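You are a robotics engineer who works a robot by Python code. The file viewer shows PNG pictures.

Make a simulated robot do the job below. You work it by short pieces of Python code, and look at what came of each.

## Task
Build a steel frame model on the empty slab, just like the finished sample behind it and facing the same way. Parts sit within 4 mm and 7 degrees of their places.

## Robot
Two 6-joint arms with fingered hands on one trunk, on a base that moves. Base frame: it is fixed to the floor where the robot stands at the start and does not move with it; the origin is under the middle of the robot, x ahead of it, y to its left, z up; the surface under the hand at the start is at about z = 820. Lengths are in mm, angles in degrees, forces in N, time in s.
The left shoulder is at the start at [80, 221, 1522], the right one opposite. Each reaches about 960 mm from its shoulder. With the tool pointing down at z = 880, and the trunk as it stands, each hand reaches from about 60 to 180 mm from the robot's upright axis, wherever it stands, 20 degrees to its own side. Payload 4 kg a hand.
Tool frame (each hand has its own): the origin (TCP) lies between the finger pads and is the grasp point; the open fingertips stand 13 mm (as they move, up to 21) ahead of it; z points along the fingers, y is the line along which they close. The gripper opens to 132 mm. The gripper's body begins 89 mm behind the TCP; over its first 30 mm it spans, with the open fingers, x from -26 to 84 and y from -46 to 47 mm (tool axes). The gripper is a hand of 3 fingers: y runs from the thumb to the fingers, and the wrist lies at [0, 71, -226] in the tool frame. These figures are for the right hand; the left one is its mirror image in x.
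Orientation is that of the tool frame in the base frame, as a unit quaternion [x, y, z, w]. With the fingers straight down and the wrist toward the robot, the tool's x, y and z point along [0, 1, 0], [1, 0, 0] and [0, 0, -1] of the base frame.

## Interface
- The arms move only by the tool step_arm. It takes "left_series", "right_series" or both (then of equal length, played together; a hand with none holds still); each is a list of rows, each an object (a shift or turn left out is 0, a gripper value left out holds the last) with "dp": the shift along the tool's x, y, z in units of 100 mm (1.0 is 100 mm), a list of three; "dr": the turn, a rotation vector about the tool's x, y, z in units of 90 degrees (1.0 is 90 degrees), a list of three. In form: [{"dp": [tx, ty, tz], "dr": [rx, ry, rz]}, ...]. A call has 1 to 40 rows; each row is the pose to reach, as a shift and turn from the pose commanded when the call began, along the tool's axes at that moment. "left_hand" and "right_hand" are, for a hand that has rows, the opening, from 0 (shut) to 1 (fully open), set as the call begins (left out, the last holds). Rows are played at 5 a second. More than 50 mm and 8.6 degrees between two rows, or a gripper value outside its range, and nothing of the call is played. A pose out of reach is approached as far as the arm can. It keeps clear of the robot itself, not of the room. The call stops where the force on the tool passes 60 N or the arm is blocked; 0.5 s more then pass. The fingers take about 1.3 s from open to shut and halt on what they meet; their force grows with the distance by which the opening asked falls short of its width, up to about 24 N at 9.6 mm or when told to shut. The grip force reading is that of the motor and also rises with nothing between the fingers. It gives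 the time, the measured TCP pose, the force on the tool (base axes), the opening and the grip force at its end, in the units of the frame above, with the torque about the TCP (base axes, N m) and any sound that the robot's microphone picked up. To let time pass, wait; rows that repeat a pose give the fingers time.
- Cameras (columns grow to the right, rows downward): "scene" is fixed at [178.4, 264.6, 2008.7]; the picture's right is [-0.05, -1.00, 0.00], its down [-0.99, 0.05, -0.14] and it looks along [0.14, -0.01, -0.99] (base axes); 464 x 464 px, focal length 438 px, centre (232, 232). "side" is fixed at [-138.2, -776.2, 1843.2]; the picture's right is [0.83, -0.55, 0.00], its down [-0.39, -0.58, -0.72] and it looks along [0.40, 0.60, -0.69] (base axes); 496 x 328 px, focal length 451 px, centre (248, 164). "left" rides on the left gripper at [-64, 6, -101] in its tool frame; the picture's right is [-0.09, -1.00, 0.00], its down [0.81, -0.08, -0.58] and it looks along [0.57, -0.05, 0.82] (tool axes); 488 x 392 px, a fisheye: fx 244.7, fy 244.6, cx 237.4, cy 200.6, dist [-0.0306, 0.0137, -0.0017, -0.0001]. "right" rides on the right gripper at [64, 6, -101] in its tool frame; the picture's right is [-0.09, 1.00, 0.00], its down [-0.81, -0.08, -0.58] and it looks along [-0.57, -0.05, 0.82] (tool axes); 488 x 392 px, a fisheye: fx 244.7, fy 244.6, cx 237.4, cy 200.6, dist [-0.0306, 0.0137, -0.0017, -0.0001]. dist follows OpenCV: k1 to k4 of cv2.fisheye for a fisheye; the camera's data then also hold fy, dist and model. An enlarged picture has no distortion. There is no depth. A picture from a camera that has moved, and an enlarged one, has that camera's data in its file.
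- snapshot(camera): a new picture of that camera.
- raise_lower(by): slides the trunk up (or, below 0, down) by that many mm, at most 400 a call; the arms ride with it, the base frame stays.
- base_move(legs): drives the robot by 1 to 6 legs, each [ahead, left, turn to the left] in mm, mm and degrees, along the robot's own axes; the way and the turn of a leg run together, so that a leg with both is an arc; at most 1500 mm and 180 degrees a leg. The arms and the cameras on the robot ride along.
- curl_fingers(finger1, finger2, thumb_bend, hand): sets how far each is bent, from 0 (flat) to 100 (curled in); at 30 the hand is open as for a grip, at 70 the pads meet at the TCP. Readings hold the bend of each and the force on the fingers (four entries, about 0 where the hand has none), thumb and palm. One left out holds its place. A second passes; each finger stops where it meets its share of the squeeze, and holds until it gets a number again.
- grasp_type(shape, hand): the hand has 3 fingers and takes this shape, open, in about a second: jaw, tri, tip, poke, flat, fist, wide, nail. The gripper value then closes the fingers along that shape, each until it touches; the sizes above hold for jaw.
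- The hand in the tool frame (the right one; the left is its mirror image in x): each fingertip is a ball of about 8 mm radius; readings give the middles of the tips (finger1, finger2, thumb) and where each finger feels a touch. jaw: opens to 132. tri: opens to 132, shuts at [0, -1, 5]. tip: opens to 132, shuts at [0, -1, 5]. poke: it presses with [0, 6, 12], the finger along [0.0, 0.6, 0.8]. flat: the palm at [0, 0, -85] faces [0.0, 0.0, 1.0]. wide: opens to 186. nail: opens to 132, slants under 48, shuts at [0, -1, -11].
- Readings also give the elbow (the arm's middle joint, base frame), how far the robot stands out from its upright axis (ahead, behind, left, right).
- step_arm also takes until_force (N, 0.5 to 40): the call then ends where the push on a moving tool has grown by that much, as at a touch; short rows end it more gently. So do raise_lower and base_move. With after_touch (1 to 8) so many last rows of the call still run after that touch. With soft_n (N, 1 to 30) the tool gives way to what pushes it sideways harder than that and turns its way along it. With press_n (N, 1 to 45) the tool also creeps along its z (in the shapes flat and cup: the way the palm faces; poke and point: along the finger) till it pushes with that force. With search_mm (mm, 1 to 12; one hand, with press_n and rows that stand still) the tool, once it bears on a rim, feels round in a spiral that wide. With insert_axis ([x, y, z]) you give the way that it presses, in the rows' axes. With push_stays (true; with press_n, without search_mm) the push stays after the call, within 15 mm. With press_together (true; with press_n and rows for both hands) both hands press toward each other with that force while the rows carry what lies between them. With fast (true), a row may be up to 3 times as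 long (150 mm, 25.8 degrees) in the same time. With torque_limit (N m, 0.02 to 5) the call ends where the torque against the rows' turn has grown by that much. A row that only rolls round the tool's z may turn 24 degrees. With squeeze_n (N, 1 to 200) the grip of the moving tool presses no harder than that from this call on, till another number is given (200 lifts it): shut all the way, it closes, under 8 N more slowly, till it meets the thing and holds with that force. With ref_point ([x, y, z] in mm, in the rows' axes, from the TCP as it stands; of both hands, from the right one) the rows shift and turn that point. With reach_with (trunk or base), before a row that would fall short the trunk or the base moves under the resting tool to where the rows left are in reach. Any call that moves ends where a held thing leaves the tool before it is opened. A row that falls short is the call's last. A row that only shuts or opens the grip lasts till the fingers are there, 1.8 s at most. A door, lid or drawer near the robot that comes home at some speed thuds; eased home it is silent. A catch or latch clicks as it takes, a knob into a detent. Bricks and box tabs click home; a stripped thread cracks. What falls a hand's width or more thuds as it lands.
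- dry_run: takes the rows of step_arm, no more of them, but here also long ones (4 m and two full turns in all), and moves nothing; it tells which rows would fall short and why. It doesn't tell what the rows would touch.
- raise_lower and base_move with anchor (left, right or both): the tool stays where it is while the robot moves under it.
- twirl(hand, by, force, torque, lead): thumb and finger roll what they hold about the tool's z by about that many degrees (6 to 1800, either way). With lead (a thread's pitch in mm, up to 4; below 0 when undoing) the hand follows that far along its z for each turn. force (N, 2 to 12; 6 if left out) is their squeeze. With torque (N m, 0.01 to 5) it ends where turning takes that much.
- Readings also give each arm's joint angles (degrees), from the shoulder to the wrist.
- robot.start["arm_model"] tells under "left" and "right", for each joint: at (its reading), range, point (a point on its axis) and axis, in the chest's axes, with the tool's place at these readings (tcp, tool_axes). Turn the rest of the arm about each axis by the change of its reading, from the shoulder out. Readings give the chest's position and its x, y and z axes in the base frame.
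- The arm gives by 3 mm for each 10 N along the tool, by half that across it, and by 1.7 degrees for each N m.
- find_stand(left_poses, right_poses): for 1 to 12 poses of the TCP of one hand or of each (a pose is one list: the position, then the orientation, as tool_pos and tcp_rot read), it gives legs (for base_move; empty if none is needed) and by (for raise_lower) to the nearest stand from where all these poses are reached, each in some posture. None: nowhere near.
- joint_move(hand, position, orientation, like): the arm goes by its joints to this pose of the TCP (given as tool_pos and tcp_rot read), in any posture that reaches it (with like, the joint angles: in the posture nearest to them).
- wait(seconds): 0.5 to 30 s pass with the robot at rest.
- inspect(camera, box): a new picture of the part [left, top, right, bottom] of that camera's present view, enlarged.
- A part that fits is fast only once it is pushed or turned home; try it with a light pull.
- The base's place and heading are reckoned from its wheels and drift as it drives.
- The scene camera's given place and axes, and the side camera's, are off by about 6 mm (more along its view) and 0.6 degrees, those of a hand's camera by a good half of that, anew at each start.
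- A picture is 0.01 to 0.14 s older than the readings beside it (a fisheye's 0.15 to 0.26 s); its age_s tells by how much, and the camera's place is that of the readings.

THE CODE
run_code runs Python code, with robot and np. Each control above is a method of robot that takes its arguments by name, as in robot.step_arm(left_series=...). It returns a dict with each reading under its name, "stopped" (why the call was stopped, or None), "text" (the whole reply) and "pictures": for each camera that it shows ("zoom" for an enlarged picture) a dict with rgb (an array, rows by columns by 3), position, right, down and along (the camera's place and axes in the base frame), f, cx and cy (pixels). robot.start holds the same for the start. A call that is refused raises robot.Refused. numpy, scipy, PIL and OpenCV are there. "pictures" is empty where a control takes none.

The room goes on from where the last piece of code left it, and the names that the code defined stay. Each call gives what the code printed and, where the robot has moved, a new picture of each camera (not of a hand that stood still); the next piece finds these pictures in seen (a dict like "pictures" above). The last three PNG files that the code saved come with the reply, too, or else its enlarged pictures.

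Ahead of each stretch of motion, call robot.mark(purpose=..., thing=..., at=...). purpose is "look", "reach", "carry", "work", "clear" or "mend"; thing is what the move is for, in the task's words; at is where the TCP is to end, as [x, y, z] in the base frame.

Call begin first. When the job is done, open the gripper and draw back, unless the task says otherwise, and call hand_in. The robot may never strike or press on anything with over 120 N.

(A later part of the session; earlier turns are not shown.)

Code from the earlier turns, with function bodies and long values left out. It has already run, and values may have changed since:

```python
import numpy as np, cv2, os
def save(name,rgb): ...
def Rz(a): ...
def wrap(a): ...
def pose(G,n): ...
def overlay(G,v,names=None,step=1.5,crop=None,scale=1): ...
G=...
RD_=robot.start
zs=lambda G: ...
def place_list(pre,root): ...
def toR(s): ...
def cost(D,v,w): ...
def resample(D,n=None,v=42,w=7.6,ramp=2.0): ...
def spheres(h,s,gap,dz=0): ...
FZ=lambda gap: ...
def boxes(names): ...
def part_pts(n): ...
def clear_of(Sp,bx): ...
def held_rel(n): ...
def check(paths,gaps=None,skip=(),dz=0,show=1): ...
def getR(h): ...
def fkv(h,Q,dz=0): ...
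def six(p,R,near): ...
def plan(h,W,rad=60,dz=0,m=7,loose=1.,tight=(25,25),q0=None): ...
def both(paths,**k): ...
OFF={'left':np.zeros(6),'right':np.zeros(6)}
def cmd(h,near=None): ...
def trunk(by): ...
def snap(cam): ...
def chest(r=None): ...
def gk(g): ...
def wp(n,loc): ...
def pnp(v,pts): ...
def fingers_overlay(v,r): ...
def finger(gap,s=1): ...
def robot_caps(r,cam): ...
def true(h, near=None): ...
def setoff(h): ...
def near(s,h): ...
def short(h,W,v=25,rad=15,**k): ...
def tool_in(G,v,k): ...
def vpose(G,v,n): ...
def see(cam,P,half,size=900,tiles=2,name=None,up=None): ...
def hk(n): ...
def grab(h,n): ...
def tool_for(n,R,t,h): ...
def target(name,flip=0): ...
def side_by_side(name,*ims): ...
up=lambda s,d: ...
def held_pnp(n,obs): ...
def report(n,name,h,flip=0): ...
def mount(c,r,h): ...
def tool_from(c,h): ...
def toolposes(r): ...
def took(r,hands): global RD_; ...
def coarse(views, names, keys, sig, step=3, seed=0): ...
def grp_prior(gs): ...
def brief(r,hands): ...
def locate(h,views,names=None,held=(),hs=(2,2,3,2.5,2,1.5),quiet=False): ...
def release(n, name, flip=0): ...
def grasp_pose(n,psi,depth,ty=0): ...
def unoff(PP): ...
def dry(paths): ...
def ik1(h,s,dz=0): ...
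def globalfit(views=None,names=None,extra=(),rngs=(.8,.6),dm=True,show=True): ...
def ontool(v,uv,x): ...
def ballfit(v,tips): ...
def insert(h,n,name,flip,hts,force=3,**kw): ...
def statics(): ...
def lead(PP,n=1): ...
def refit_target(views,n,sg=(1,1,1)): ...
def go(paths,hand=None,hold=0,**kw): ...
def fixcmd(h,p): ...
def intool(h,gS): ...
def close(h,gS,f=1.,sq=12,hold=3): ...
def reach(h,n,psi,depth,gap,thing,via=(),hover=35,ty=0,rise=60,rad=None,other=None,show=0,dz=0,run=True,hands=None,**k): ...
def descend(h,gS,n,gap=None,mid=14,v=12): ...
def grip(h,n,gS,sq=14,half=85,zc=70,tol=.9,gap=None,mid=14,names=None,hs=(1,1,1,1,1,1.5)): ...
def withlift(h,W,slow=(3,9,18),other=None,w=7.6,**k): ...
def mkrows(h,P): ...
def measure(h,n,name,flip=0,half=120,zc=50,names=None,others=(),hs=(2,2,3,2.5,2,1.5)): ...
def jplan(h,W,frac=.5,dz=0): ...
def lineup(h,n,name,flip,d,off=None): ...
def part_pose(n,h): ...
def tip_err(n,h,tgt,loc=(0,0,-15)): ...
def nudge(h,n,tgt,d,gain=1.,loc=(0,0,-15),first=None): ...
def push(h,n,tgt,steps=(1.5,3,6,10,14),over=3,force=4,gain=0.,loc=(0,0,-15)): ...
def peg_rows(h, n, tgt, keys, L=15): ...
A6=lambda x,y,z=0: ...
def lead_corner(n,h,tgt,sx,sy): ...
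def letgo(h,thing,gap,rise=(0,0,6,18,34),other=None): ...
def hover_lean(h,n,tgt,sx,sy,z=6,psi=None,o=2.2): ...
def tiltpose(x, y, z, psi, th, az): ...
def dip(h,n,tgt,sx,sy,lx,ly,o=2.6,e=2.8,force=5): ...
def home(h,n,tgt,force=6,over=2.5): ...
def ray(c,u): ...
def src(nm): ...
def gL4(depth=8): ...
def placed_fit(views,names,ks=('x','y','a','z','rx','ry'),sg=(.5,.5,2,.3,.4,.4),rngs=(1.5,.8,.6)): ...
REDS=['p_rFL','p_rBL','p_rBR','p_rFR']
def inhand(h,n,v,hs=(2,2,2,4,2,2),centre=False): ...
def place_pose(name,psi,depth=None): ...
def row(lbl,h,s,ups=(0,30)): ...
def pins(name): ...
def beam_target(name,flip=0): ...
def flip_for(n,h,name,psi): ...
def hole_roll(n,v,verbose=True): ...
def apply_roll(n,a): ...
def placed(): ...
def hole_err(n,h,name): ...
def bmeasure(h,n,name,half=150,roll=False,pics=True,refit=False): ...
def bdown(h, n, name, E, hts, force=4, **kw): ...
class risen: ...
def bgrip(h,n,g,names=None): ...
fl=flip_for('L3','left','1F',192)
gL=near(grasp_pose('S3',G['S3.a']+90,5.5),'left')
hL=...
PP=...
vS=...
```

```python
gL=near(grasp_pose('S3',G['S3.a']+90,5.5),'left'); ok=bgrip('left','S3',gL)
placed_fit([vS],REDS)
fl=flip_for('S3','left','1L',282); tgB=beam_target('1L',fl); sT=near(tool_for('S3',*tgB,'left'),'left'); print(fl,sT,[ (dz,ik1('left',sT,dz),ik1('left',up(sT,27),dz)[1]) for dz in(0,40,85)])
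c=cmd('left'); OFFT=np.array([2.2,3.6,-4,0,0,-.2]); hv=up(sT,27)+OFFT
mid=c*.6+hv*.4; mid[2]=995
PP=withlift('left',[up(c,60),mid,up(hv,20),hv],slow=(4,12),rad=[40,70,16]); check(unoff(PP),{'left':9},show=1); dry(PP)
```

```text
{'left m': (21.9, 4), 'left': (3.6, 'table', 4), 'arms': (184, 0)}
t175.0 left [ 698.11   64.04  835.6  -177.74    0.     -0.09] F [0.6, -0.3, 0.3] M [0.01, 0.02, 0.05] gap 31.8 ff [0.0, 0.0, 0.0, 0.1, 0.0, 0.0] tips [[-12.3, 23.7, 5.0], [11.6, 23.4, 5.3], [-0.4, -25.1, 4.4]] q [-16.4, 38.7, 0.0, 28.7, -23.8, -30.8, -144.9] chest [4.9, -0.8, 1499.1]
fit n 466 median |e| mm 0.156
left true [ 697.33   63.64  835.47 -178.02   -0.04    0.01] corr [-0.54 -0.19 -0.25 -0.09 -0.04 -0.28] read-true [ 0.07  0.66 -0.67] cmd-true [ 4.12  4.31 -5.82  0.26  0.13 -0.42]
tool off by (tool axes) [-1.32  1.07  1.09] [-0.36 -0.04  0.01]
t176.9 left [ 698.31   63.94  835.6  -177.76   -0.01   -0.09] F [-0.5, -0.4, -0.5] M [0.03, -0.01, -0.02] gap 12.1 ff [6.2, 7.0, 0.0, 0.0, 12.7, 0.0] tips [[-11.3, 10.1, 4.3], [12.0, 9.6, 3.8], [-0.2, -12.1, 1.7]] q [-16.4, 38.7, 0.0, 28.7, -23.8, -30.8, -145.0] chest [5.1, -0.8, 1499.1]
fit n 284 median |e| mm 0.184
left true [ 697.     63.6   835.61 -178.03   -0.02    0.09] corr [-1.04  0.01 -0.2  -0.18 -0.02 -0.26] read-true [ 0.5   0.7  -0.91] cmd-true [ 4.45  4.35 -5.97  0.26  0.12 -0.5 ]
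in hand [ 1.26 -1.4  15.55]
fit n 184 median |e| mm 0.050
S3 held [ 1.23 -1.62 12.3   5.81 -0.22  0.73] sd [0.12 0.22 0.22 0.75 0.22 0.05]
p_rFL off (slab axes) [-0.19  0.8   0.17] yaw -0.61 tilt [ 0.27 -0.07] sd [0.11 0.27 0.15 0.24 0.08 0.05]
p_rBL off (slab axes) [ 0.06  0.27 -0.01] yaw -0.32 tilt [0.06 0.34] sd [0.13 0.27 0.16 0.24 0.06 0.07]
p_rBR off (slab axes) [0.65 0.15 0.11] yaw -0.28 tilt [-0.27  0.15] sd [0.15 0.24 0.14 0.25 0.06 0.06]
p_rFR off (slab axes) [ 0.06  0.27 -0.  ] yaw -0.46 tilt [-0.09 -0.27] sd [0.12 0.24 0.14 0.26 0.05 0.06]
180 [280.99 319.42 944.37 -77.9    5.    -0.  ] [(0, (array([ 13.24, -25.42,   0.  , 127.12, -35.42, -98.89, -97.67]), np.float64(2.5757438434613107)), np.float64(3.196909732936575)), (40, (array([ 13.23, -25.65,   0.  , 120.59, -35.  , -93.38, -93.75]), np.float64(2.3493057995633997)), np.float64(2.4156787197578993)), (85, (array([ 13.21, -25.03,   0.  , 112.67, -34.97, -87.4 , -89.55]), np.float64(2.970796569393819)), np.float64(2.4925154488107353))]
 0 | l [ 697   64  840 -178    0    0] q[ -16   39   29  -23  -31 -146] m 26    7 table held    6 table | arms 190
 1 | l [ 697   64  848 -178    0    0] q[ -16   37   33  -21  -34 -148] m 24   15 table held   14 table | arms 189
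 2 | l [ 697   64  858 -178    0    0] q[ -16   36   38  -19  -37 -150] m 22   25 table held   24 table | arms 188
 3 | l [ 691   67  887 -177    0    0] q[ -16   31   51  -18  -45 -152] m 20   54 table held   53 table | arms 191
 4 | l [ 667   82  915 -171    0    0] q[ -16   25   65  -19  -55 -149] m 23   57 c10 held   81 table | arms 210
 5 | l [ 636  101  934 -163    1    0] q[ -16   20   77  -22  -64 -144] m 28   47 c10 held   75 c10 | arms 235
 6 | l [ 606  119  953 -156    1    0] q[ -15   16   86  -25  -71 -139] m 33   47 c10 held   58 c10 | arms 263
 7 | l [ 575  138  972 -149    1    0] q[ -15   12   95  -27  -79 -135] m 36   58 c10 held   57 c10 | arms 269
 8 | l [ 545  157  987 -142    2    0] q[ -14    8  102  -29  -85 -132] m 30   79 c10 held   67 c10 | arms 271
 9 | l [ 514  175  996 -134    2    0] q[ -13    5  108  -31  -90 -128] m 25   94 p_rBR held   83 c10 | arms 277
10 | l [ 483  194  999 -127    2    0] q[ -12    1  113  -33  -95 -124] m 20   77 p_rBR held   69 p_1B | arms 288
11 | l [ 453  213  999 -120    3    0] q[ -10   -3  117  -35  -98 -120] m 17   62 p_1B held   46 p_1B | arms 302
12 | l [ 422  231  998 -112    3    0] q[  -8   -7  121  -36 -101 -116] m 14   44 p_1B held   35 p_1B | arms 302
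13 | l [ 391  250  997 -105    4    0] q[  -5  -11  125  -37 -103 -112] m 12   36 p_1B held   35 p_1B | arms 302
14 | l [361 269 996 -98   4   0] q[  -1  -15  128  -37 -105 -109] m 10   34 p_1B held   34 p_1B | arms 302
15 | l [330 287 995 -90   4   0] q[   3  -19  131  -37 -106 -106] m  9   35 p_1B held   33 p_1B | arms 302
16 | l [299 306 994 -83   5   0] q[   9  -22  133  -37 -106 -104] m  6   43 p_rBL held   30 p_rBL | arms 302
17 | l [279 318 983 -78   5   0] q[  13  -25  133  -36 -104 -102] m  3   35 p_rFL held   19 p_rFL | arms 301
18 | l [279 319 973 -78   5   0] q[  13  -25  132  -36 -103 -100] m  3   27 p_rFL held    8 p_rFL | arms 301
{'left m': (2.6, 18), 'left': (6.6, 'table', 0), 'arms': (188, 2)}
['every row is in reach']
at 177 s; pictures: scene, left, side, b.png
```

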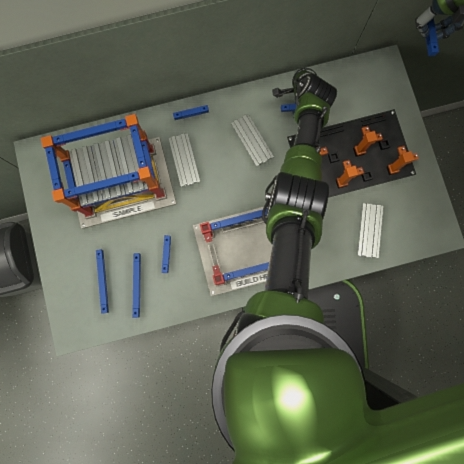

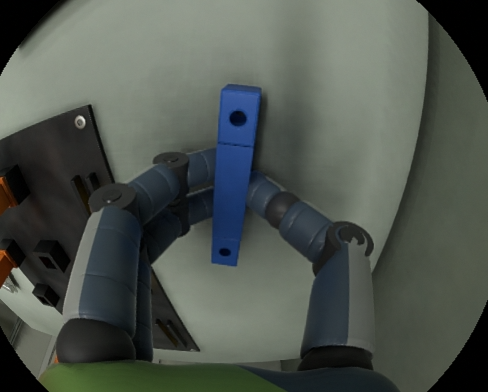

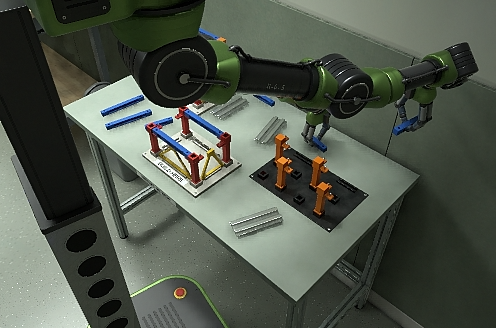

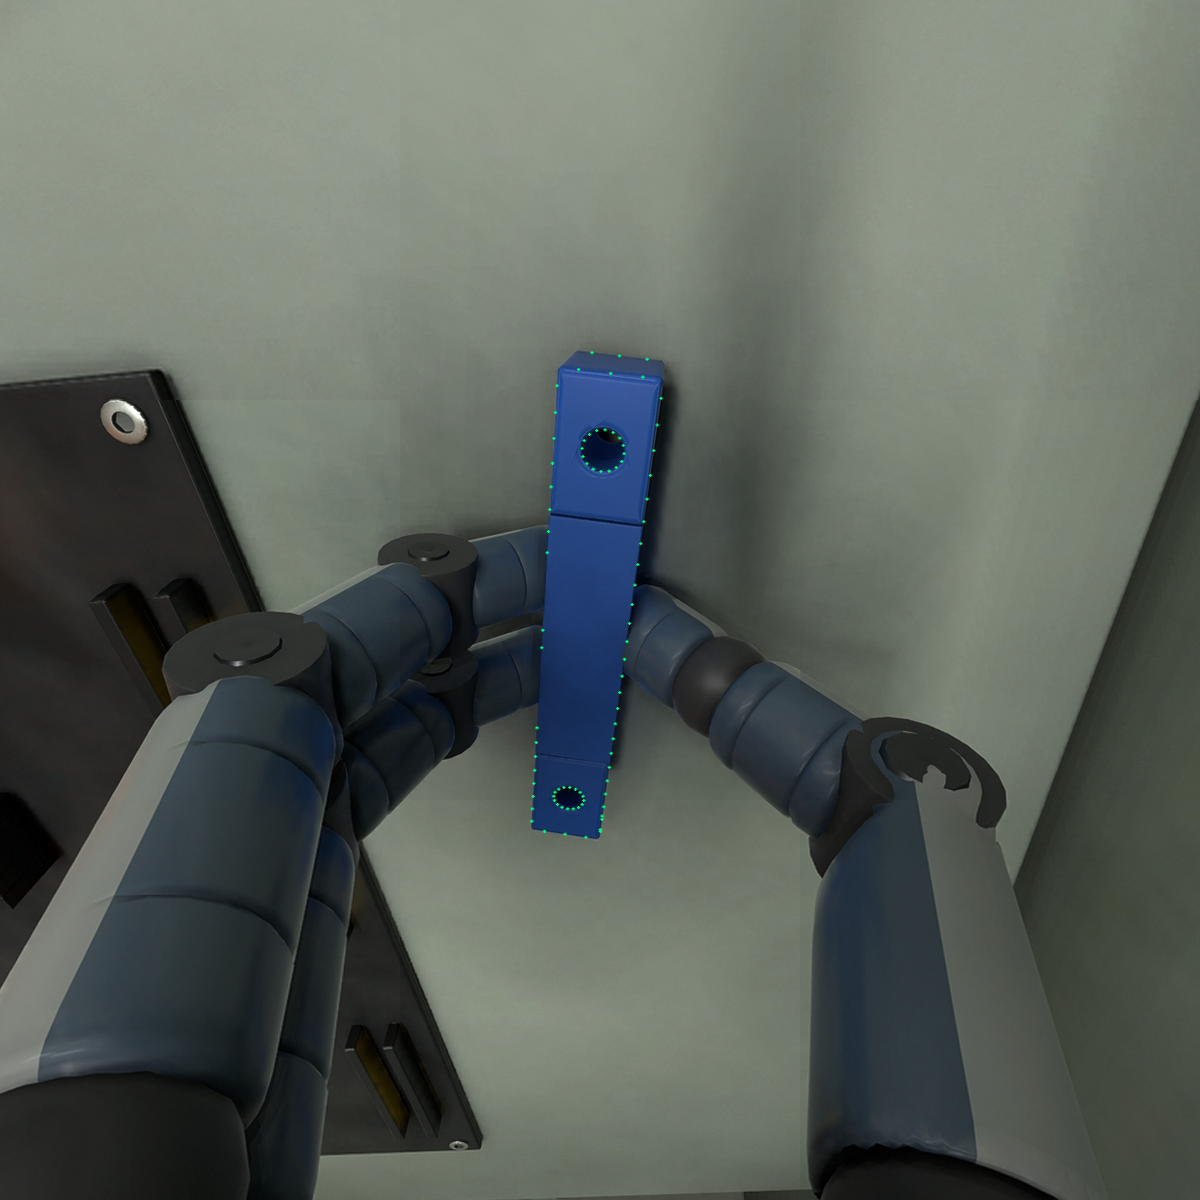

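```python
def set_placed(n,off,yaw,tilt=(0,0)):
    k,x,y,a,z=place_list('','slab')[n[2:]]; d=Rz(G['slab.a'])@np.array(off,float)
    if abs(wrap(a-G[n+'.a']))>90: a+=180
    G[n+'.x']=x+d[0];G[n+'.y']=y+d[1];G[n+'.z']=d[2];G[n+'.a']=a+yaw;G[n+'.rx'],G[n+'.ry']=tilt
set_placed('p_rFL',[-.38,.48,.15],-.45); set_placed('p_rBL',[-.26,-.24,.15],0); set_placed('p_rBR',[.29,-.31,.15],-.2); set_placed('p_rFR',[-.14,-.16,.15],-.36)
tgB=beam_target('1L',fl); sT=near(tool_for('S3',*tgB,'left'),'left'); hv=up(sT,27)+OFFT
PP=withlift('left',[up(c,60),mid,up(hv,20),hv],slow=(4,12),rad=[40,70,16])
ext=np.array([up(hv,-15),up(hv,-30),up(hv,-30)+[-3,3,0,0,1,0],up(hv,-30)+[-3,-3,0,0,1,0],up(hv,10)])
if dry({'left':np.r_[PP['left'],ext]}):
    robot.mark(purpose='carry',thing='lower left beam',at=[float(x) for x in sT[:3]]); go(PP,hold=2)
    v,E=bmeasure('left','S3','1L',half=130,roll=True)
```

```text
['every row is in reach']
t182.2 left [279.75 316.93 971.1  -78.23   5.4    0.1 ] F [0.3, 0.1, 0.1] M [-0.02, -0.02, 0.02] gap 11.3 ff [6.5, 8.3, 0.0, 0.1, 15.0, 0.0] tips [[-11.9, 9.4, 3.6], [12.4, 9.7, 4.5], [0.1, -13.7, 2.9]] q [13.2, -25.3, 0.0, 131.5, -35.5, -102.3, -100.4] chest [4.2, -0.6, 1499.3]
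fit n 571 median |e| mm 0.066
left true [279.25 316.83 971.79 -78.29   5.49   0.04] corr [-0.44  0.12  0.76 -0.09  0.04 -0.06] read-true [ 0.45 -0.23 -0.59] cmd-true [ 3.79  6.2  -4.43  0.15 -0.49 -0.24]
S3 roll more by -0.25 dx -0.2 score 12.9 median 7.6 n 15
held [ 1.25 -2.44 12.6   5.25  0.    0.07]
hole bottoms vs pins (slab axes, height over the seat) [-2.04 -0.51 27.55] [-2.08 -0.8  27.61] lean [-0.04  0.24]
at 182 s; pictures: scene, left, side, a.png
```

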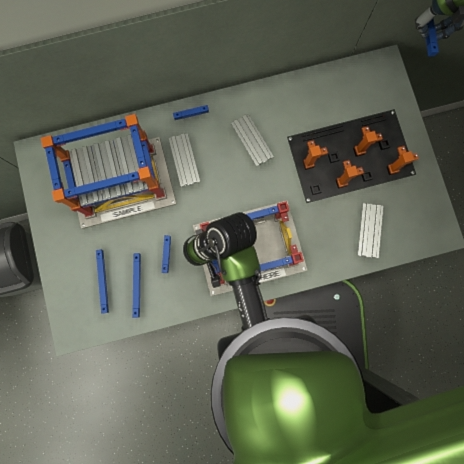

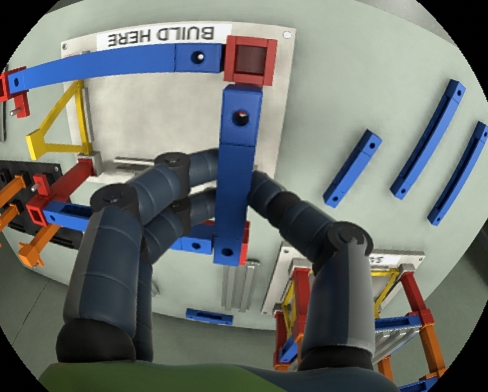

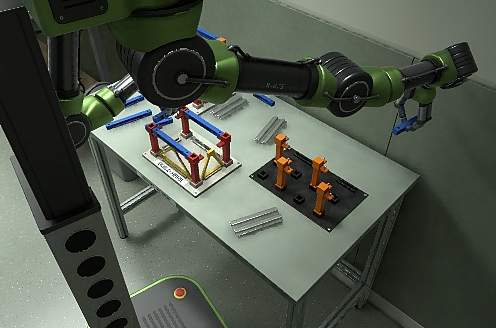

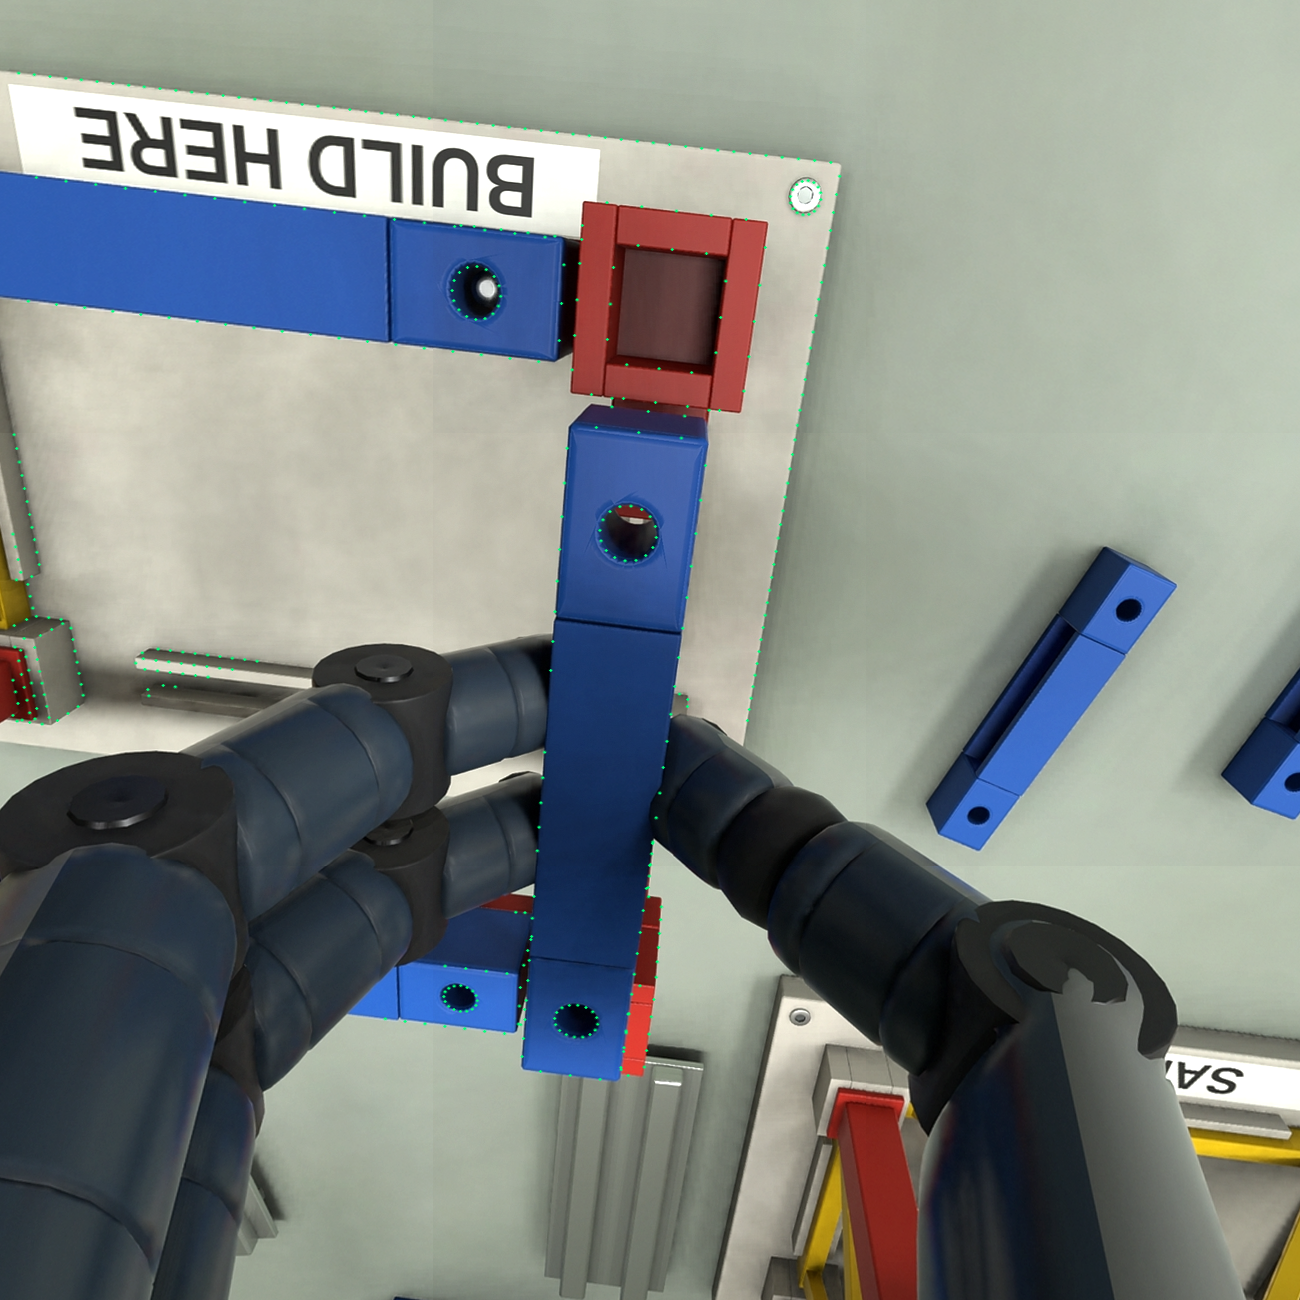

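```python
def bseat(h,n,name,E,half=130,tol=1.2):
    if np.abs(E[:,:2]).max()>tol:
        z=E[:,2].mean(); bdown(h,n,name,E,[z-2.5,z-6,15.5]); v,E=bmeasure(h,n,name,half=half)
        if np.abs(E[:,:2]).max()>2.5: print('still off'); return E
        bdown(h,n,name,E,[14,10,5,0,-1.5])
    else: bdown(h,n,name,E,[21,14,10,5,0,-1.5])
    v,E=bmeasure(h,n,name,half=half); return E
E=bseat('left','S3','1L',E)
```

```text
shift [1.88 1.07] yaw 0.22
t183.5 left [282.67 318.87 959.88 -78.23   5.55   0.08] F [-0.3, -0.3, -0.4] M [0.02, 0.0, 0.0] gap 11.3 ff [6.6, 8.4, 0.1, 0.0, 15.1, 0.0] tips [[-11.9, 9.4, 3.6], [12.4, 9.7, 4.5], [0.1, -13.7, 2.9]] q [13.6, -25.2, 0.0, 129.5, -35.2, -100.5, -99.7] chest [4.3, -0.6, 1499.3]
fit n 614 median |e| mm 0.083
left true [282.57 318.95 959.89 -78.31   5.53   0.03] corr [-0.02  0.15  0.06  0.01  0.05 -0.08] read-true [-1.37  1.85  0.41] cmd-true [ 2.34  5.15 -4.6   0.39 -0.53 -0.23]
held [ 1.24 -2.47 12.45  5.25 -0.01  0.04]
hole bottoms vs pins (slab axes, height over the seat) [ 1.64  0.89 15.79] [ 1.61  0.6  15.82] lean [-0.02  0.28]
shift [-1.43 -1.07] yaw 0.21
t185.2 left [281.37 317.93 944.79 -77.75   5.49  -0.09] F [0.5, 0.3, 0.1] M [0.0, 0.01, 0.01] gap 11.3 ff [7.8, 8.4, 0.0, 0.0, 15.4, 0.0] tips [[-11.9, 9.4, 3.6], [12.4, 9.7, 4.5], [0.1, -13.7, 2.9]] q [13.3, -25.6, 0.0, 127.3, -35.1, -98.9, -97.6] chest [4.5, -0.2, 1499.2]
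  >> stopped in row 5 (left hand): the force on the tool changed by as much as was asked; the commanded pose now lies on the row's line, as far along as the tool got []
fit n 678 median |e| mm 0.095
left true [281.02 317.69 944.99 -77.78   5.44  -0.07] corr [-0.38 -0.31  0.18  0.06 -0.01 -0.03] read-true [-0.42  1.21  0.01] cmd-true [ 2.47  5.34 -4.61  0.07 -0.44 -0.13]
held [ 1.37 -2.36 12.54  5.25 -0.18  0.13]
hole bottoms vs pins (slab axes, height over the seat) [-0.05 -0.38  1.  ] [-0.08 -0.1   0.67] lean [0.24 0.19]
at 185 s; pictures: scene, left, side, a.png
```

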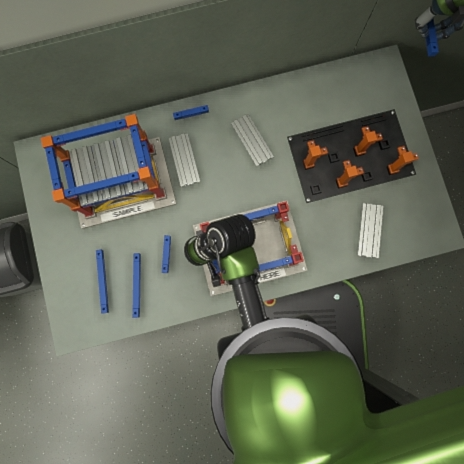

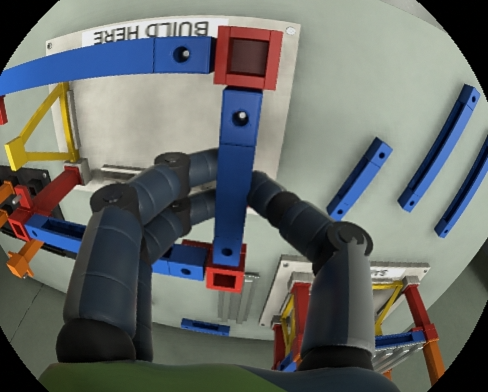

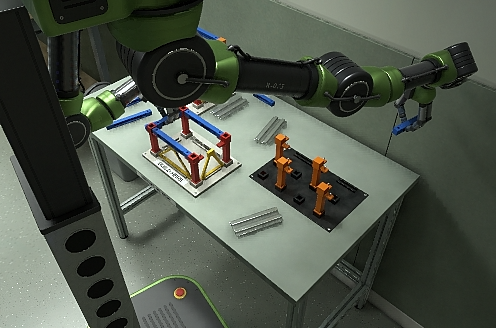

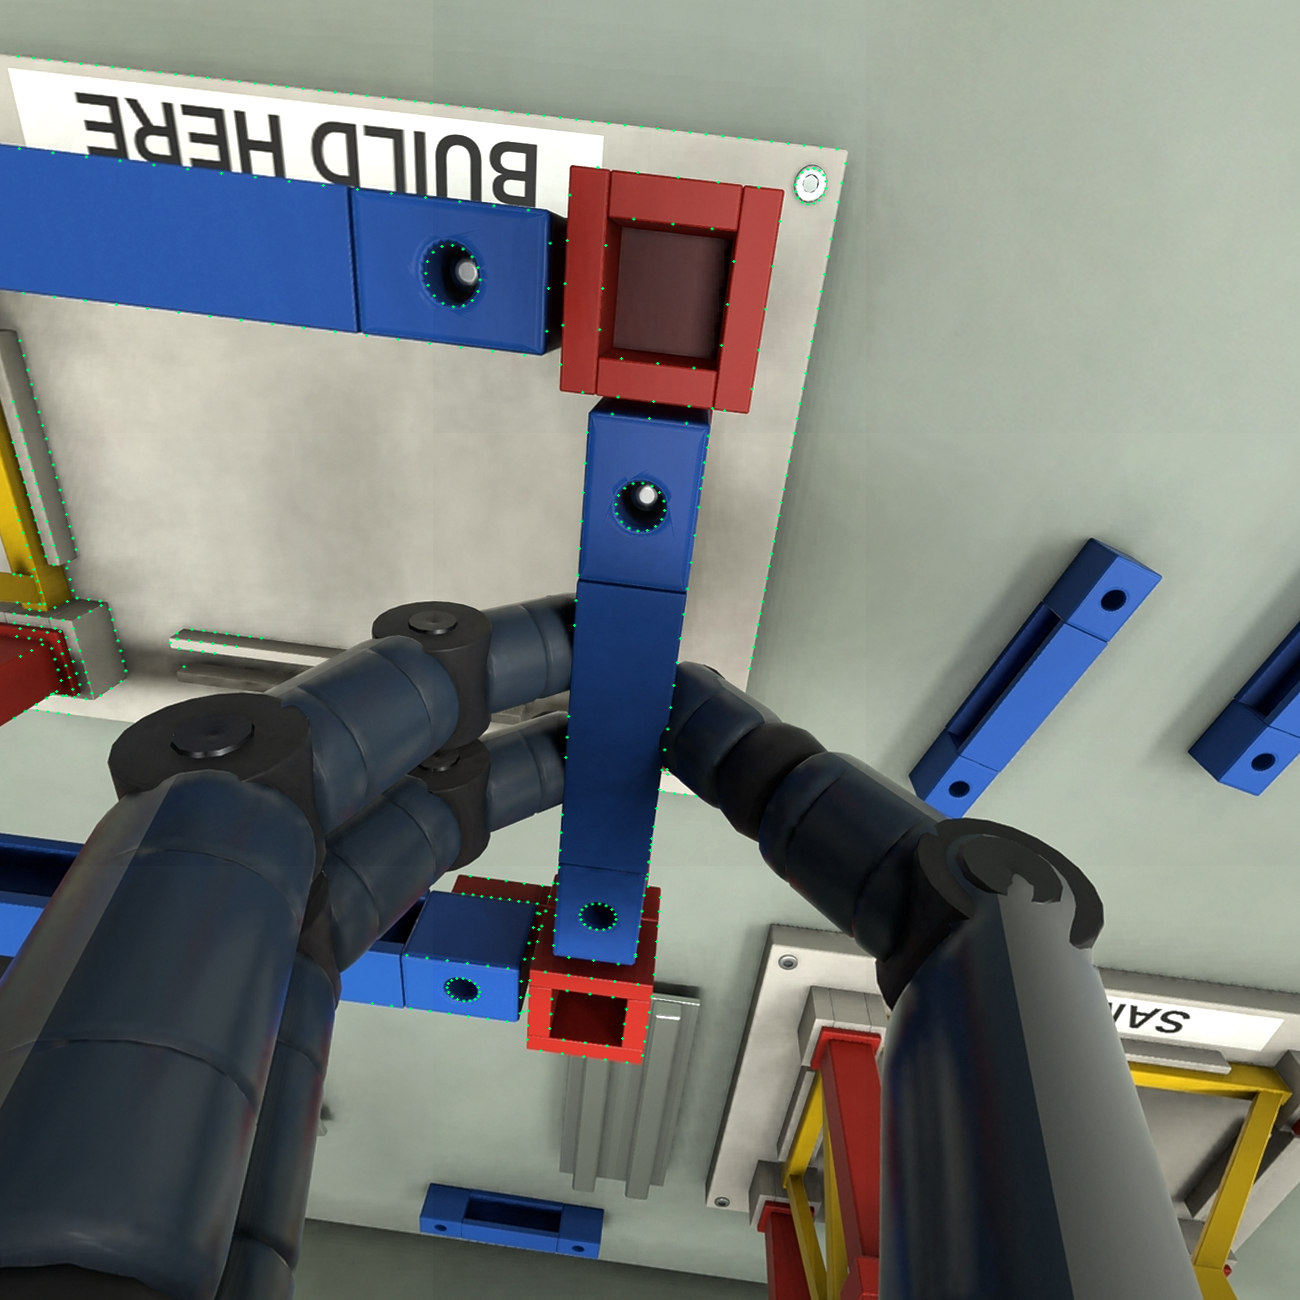

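```python
release('S3','1L',fl)
def deck_grasp(n,psi,hb=8.7,tx=2.):
    R,t=pose(G,n); s=np.array([0,0,0,psi,tx,0.]); s[:3]=t+R@[0,0,G['k1']+hb]-toR(s)@[0,0,4.3]; return s
fr=flip_for('S4','right','1R',282); tgR=beam_target('1R',fr); sR=near(tool_for('S4',*tgR,'right'),'right')
gL=near(deck_grasp('K1',G['K1.a']+270),'left'); OFF['left']=np.array([2.7,5,-4.5,0,-.2,-.1]); OFF['right']=np.array([3.8,1.3,-3.7,0,0,0])
with risen('left'):
    cL=cmd('left'); cR=cmd('right'); hL=up(gL,28)+OFF['left']; hR=up(sR,27)+OFF['right']; mid=cL*.45+hL*.55; mid[2]=988; mid[1]-=5
    DL=plan('left',[cL,mid,up(hL,40),hL],rad=[70,30]); DR=plan('right',[cR,up(hR,30),hR],rad=[25]); PP=both({'left':DL,'right':DR}); check(unoff(PP),{'left':48,'right':9},show=1)
```

```text
0 | l [287 319 979 -78   5   0] q[  13  -23  132  -36 -105 -101] m  5   25 p_1L | r [ 759 -209 1067  -89    0    0] q[  5  59  29  40 -93  85] m 22   37 wall held   73 wall | arms 301
 1 | l [305 324 981 -78   5   0] q[  13  -20  130  -37 -106 -102] m  8   27 p_1L | r [ 737 -188 1061  -89    1   -1] q[  3  52  43  40 -97  90] m 18   52 wall held   90 wall | arms 302
 2 | l [328 329 983 -78   5   0] q[  13  -16  127  -37 -107 -103] m  8   24 p_1B | r [ 704 -163 1057  -88    1   -2] q[   1   44   56   40 -101   96] m 14   78 wall held  116 wall | arms 302
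 3 | l [352 335 985 -78   4   0] q[  12  -12  124  -38 -108 -103] m  7   26 p_1B | r [ 670 -138 1053  -88    2   -2] q[  -2   38   68   40 -104  100] m 11  105 wall held  110 c12 | arms 302
 4 | l [376 341 987 -78   4   0] q[  12   -8  121  -38 -108 -104] m  7   29 p_1B | r [ 637 -114 1049  -87    2   -1] q[  -5   32   77   40 -105  105] m 10  106 c12 held   94 c12 | arms 301
 5 | l [400 347 987 -78   4   0] q[  12   -5  117  -38 -108 -104] m  7   41 p_rBL | r [ 603  -90 1045  -88    2   -1] q[  -8   27   85   39 -105  108] m 10   90 c12 held   88 c12 | arms 299
 6 | l [423 353 984 -78   4   0] q[  12   -1  113  -38 -107 -103] m  8   43 s_oFR | r [ 570  -65 1040  -88    3   -1] q[ -11   22   92   38 -104  112] m 11   85 c12 held   84 c12 | arms 274
 7 | l [446 359 977 -78   3   0] q[  12    2  108  -38 -106 -102] m  9   25 s_oFR | r [ 537  -40 1035  -88    3    0] q[ -15   18   98   37 -103  116] m 12   87 c12 held   79 c01 | arms 237
 8 | l [468 365 968 -78   3   0] q[  12    5  103  -38 -104 -101] m 11   11 s_oFR | r [ 504  -15 1030  -88    4    0] q[ -20   14  102   35 -102  119] m 13   75 c01 held   74 c01 | arms 207
 9 | l [489 371 957 -78   3   0] q[  12    8   97  -38 -102  -99] m 13    9 s_oFR | r [ 471   10 1026  -87    5    0] q[ -25   11  105   33 -100  122] m 15   74 c01 held   70 c10 | arms 173
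10 | l [509 378 944 -78   3   0] q[  13   11   91  -38 -100  -98] m 15   16 s_oFR | r [ 438   35 1021  -86    6    0] q[-30   9 108  31 -99 126] m 16   85 c01 held   71 c10 | arms 139
11 | l [529 384 931 -78   2   0] q[ 13  14  85 -38 -97 -96] m 18   12 s_1R | r [ 404   60 1017  -84    6    0] q[-36   7 110  29 -97 129] m 18   73 p_rBR held   78 p_rBR | arms 106
12 | l [547 389 916 -78   2   0] q[ 13  17  78 -38 -94 -93] m 21    5 s_1R | r [ 372   85 1012  -82    6    0] q[-41   5 111  28 -95 131] m 20   54 p_rBR held   56 p_rBR | arms 74
13 | l [558 393 895 -78   2   0] q[ 13  19  71 -38 -90 -91] m 25    5 s_1R | r [ 341  112 1004  -79    5    0] q[-47   4 111  27 -92 132] m 23   51 p_rBR held   39 p_rBR | arms 44
14 | l [560 393 876 -78   2   0] q[ 13  20  67 -38 -88 -89] m 27    9 s_yR | r [326 124 982 -77   5   0] q[-49   3 108  27 -88 131] m 27   36 p_rBR held   17 p_rBR | arms 35
15 | l [560 393 870 -78   2   0] q[ 13  20  66 -38 -87 -88] m 28    9 s_yR | r [326 124 972 -78   5   0] q[-49   3 107  27 -87 131] m 28   28 p_rBR held    7 p_rFR | arms 38
{'left m': (4.5, 0), 'left': (4.6, 's_1R', 13), 'right m': (10.1, 4), 'right': (27.7, 'p_rBR', 15), 'arms': (35, 14)}
at 185 s; pictures: none, as the robot has not moved
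```

```python
with risen('left'):
    cL=cmd('left'); cR=cmd('right'); hL=up(gL,26)+OFF['left']+A6(0,-4); hR=up(sR,27)+OFF['right']; mid=cL*.42+hL*.58+A6(0,-22); mid[2]=988
    DL=plan('left',[cL,mid,up(hL,40)+A6(0,-12),hL],rad=[70,30]); DR=plan('right',[cR,up(hR,30),hR],rad=[25])
    PP=both({'left':DL,'right':DR}); PP['left']=resample(DL,len(PP['right'])-2); PP['left']=np.r_[PP['left'],[PP['left'][-1]]*2]; check(unoff(PP),{'left':46,'right':9},show=1)
letgo('left','lower left beam',30,rise=(0,0,0,6,18,34))
if dry(PP):
    robot.mark(purpose='carry',thing='lower right beam (the left hand goes to a deck panel)',at=[float(x) for x in sR[:3]]); go(PP,hand={'left':46/132},hold=2)
    v,E=bmeasure('right','S4','1R',half=130,roll=True)
```

```text
0 | l [288 319 979 -78   5   0] q[  13  -23  132  -36 -105 -101] m  5   24 p_1L | r [ 759 -209 1067  -89    0    0] q[  5  59  29  40 -93  85] m 22   37 wall held   73 wall | arms 301
 1 | l [310 321 981 -78   5   0] q[  12  -20  129  -37 -106 -101] m  8   24 p_1L | r [ 737 -188 1061  -89    1   -1] q[  3  52  43  40 -97  90] m 18   52 wall held   90 wall | arms 302
 2 | l [338 325 984 -78   5   0] q[  11  -15  126  -38 -108 -102] m  7   21 p_rBL | r [ 704 -163 1057  -88    1   -2] q[   1   44   56   40 -101   96] m 14   78 wall held  116 wall | arms 302
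 3 | l [367 328 986 -78   4   0] q[  10  -10  122  -38 -109 -102] m  6   23 p_rBL | r [ 670 -138 1053  -88    2   -2] q[  -2   38   68   40 -104  100] m 11  105 wall held  110 c12 | arms 302
 4 | l [396 332 988 -78   4   0] q[  10   -6  118  -39 -109 -102] m  6   38 p_1B | r [ 637 -114 1049  -87    2   -1] q[  -5   32   77   40 -105  105] m 10  106 c12 held   94 c12 | arms 301
 5 | l [424 337 985 -78   4   0] q[  10   -1  113  -39 -109 -101] m  6   53 s_oFR | r [ 603  -90 1045  -88    2   -1] q[  -8   27   85   39 -105  108] m 10   90 c12 held   88 c12 | arms 295
 6 | l [452 342 979 -78   3   0] q[  10    3  108  -39 -108 -100] m  7   37 s_oFR | r [ 570  -65 1040  -88    3   -1] q[ -11   22   92   38 -104  112] m 11   85 c12 held   84 c12 | arms 253
 7 | l [478 349 968 -78   3   0] q[  10    6  101  -39 -105  -99] m 10   29 s_oFR | r [ 537  -40 1035  -88    3    0] q[ -15   18   98   37 -103  116] m 12   87 c12 held   79 c01 | arms 219
 8 | l [502 357 953 -78   3   0] q[  10   10   95  -38 -103  -97] m 12   28 s_oFR | r [ 504  -15 1030  -88    4    0] q[ -20   14  102   35 -102  119] m 13   75 c01 held   74 c01 | arms 191
 9 | l [524 364 937 -78   2   0] q[ 10  13  87 -38 -99 -95] m 16   30 s_1R | r [ 471   10 1026  -87    5    0] q[ -25   11  105   33 -100  122] m 15   74 c01 held   70 c10 | arms 160
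10 | l [547 372 920 -78   2   0] q[ 11  17  79 -38 -96 -92] m 19   22 s_1R | r [ 438   35 1021  -86    6    0] q[-30   9 108  31 -99 126] m 16   85 c01 held   71 c10 | arms 130
11 | l [560 381 896 -78   2   0] q[ 11  19  71 -38 -91 -90] m 24   17 s_1R | r [ 404   60 1017  -84    6    0] q[-36   7 110  29 -97 129] m 18   73 p_rBR held   78 p_rBR | arms 100
12 | l [561 387 875 -78   2   0] q[ 12  20  67 -38 -88 -88] m 27   15 s_yR | r [ 372   85 1012  -82    6    0] q[-41   5 111  28 -95 131] m 20   54 p_rBR held   56 p_rBR | arms 72
13 | l [561 389 868 -78   2   0] q[ 12  20  65 -38 -87 -87] m 28   13 s_yR | r [ 341  112 1004  -79    5    0] q[-47   4 111  27 -92 132] m 23   51 p_rBR held   39 p_rBR | arms 42
14 | l [561 389 868 -78   2   0] q[ 12  20  65 -38 -87 -87] m 28   13 s_yR | r [326 124 982 -77   5   0] q[-49   3 108  27 -88 131] m 27   36 p_rBR held   17 p_rBR | arms 33
15 | l [561 389 868 -78   2   0] q[ 12  20  65 -38 -87 -87] m 28   13 s_yR | r [326 124 972 -78   5   0] q[-49   3 107  27 -87 131] m 28   28 p_rBR held    7 p_rFR | arms 37
{'left m': (4.7, 0), 'left': (13.3, 's_yR', 13), 'right m': (10.1, 4), 'right': (27.7, 'p_rBR', 15), 'arms': (33, 14)}
t187.8 left [280.   319.86 979.21 -77.82   5.42   0.11] F [-0.6, 0.4, -0.3] M [0.01, 0.01, -0.03] gap 30.8 ff [0.1, 0.0, 0.0, 0.1, 0.0, 0.0] tips [[-12.3, 23.1, 5.2], [12.0, 22.6, 5.2], [0.9, -23.4, 4.2]] q [13.8, -24.9, 0.0, 132.6, -35.7, -103.5, -101.4] chest [4.2, -0.7, 1499.3]
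['every row is in reach']
t192.4 left [560.44 389.6  867.21 -77.68   2.34   0.06] F [0.3, 0.0, -0.6] M [-0.01, 0.01, 0.0] gap 46.2 ff [0.0, 0.0, 0.0, 0.1, 0.1, 0.0] tips [[-13.0, 31.1, 5.4], [11.9, 30.2, 3.9], [0.4, -32.3, 4.0]] q [12.2, 20.3, 0.0, 65.2, -37.9, -86.4, -87.2] chest [3.3, 1.2, 1498.8]
t192.4 right [321.51 122.71 971.56 -77.17   5.16   0.19] F [0.6, 0.9, -0.9] M [-0.04, -0.03, 0.03] gap 8.1 ff [10.6, 9.8, 0.0, 0.1, 18.4, 0.0] tips [[12.0, 9.9, 4.0], [-12.1, 9.7, 4.7], [0.0, -12.0, 2.5]] q [-49.7, 1.7, 0.0, 107.5, 27.2, -86.8, 130.6] chest [3.3, 1.2, 1498.8]
fit n 663 median |e| mm 0.090
right true [320.54 123.2  972.12 -77.16   5.18   0.23] corr [-1.05  0.52  0.6  -0.01 -0.04  0.01] read-true [ 0.16 -0.8  -1.32] cmd-true [ 8.97  2.37 -4.15 -0.44 -0.04 -0.06]
S4 roll more by -0.25 dx -0.2 score 9.2 median 5.0 n 16
held [-0.64 -1.43 13.15  4.91 -0.04 -0.41]
hole bottoms vs pins (slab axes, height over the seat) [-5.21  0.83 27.63] [-4.85 -0.02 27.25] lean [-0.28  0.28]
at 192 s; pictures: scene, right, left, side, a.png
```

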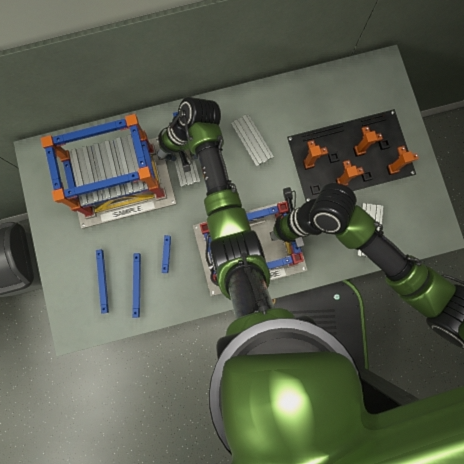

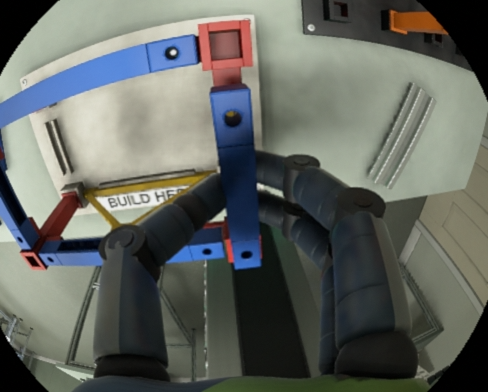

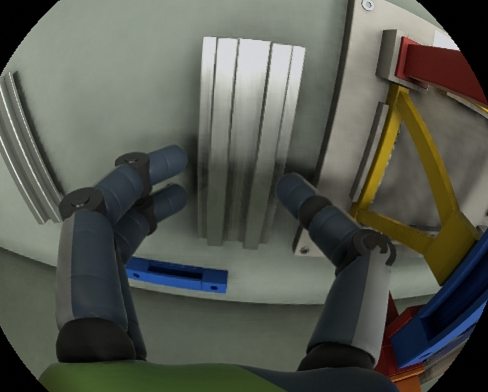

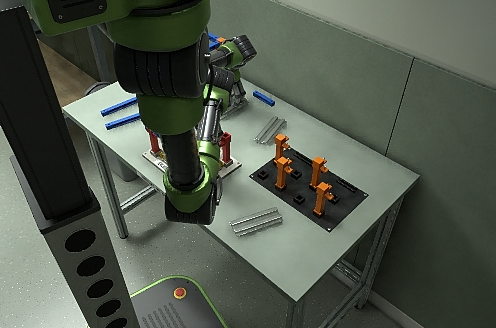

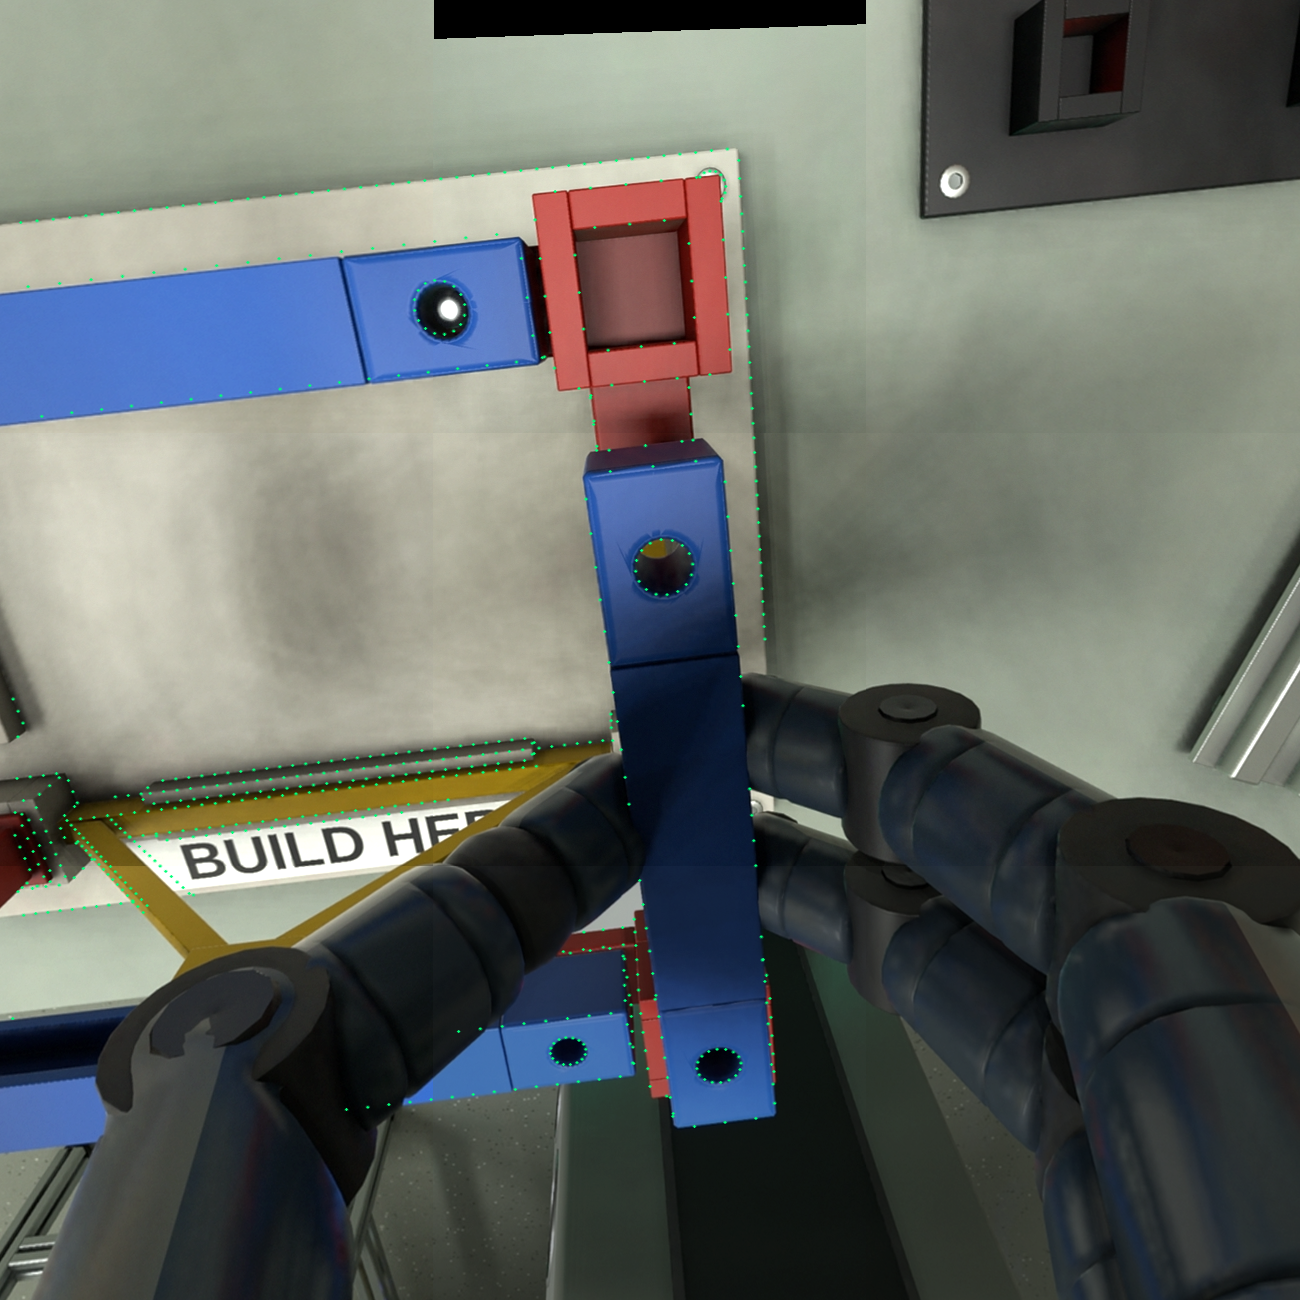

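```python
E2=E.copy(); E2[:,0]*=.55
bdown('right','S4','1R',E2,[26,23.5]); v,E=bmeasure('right','S4','1R',half=130)
```

```text
shift [2.79 0.19] yaw -0.63
t193.2 right [326.25 122.44 966.11 -77.72   5.23   0.05] F [-0.8, -0.4, -1.4] M [-0.01, -0.02, 0.04] gap 8.1 ff [10.7, 9.8, 0.1, 0.1, 18.4, 0.0] tips [[12.0, 9.9, 4.0], [-12.1, 9.7, 4.7], [0.0, -12.0, 2.5]] q [-49.2, 2.0, 0.0, 106.5, 27.2, -86.1, 130.3] chest [3.4, 1.2, 1498.8]
fit n 650 median |e| mm 0.099
right true [324.62 122.08 968.36 -77.6    5.23   0.09] corr [-1.73 -0.24  2.29  0.01 -0.04  0.12] read-true [ 1.68 -0.18 -2.06] cmd-true [ 7.69  3.68 -4.33 -0.63 -0.09  0.08]
held [-0.6  -1.42 13.08  4.91  0.02 -0.46]
hole bottoms vs pins (slab axes, height over the seat) [-1.44 -1.41 23.89] [-1.1  -1.72 23.61] lean [-0.21  0.34]
at 193 s; pictures: scene, right, side, a.png
```

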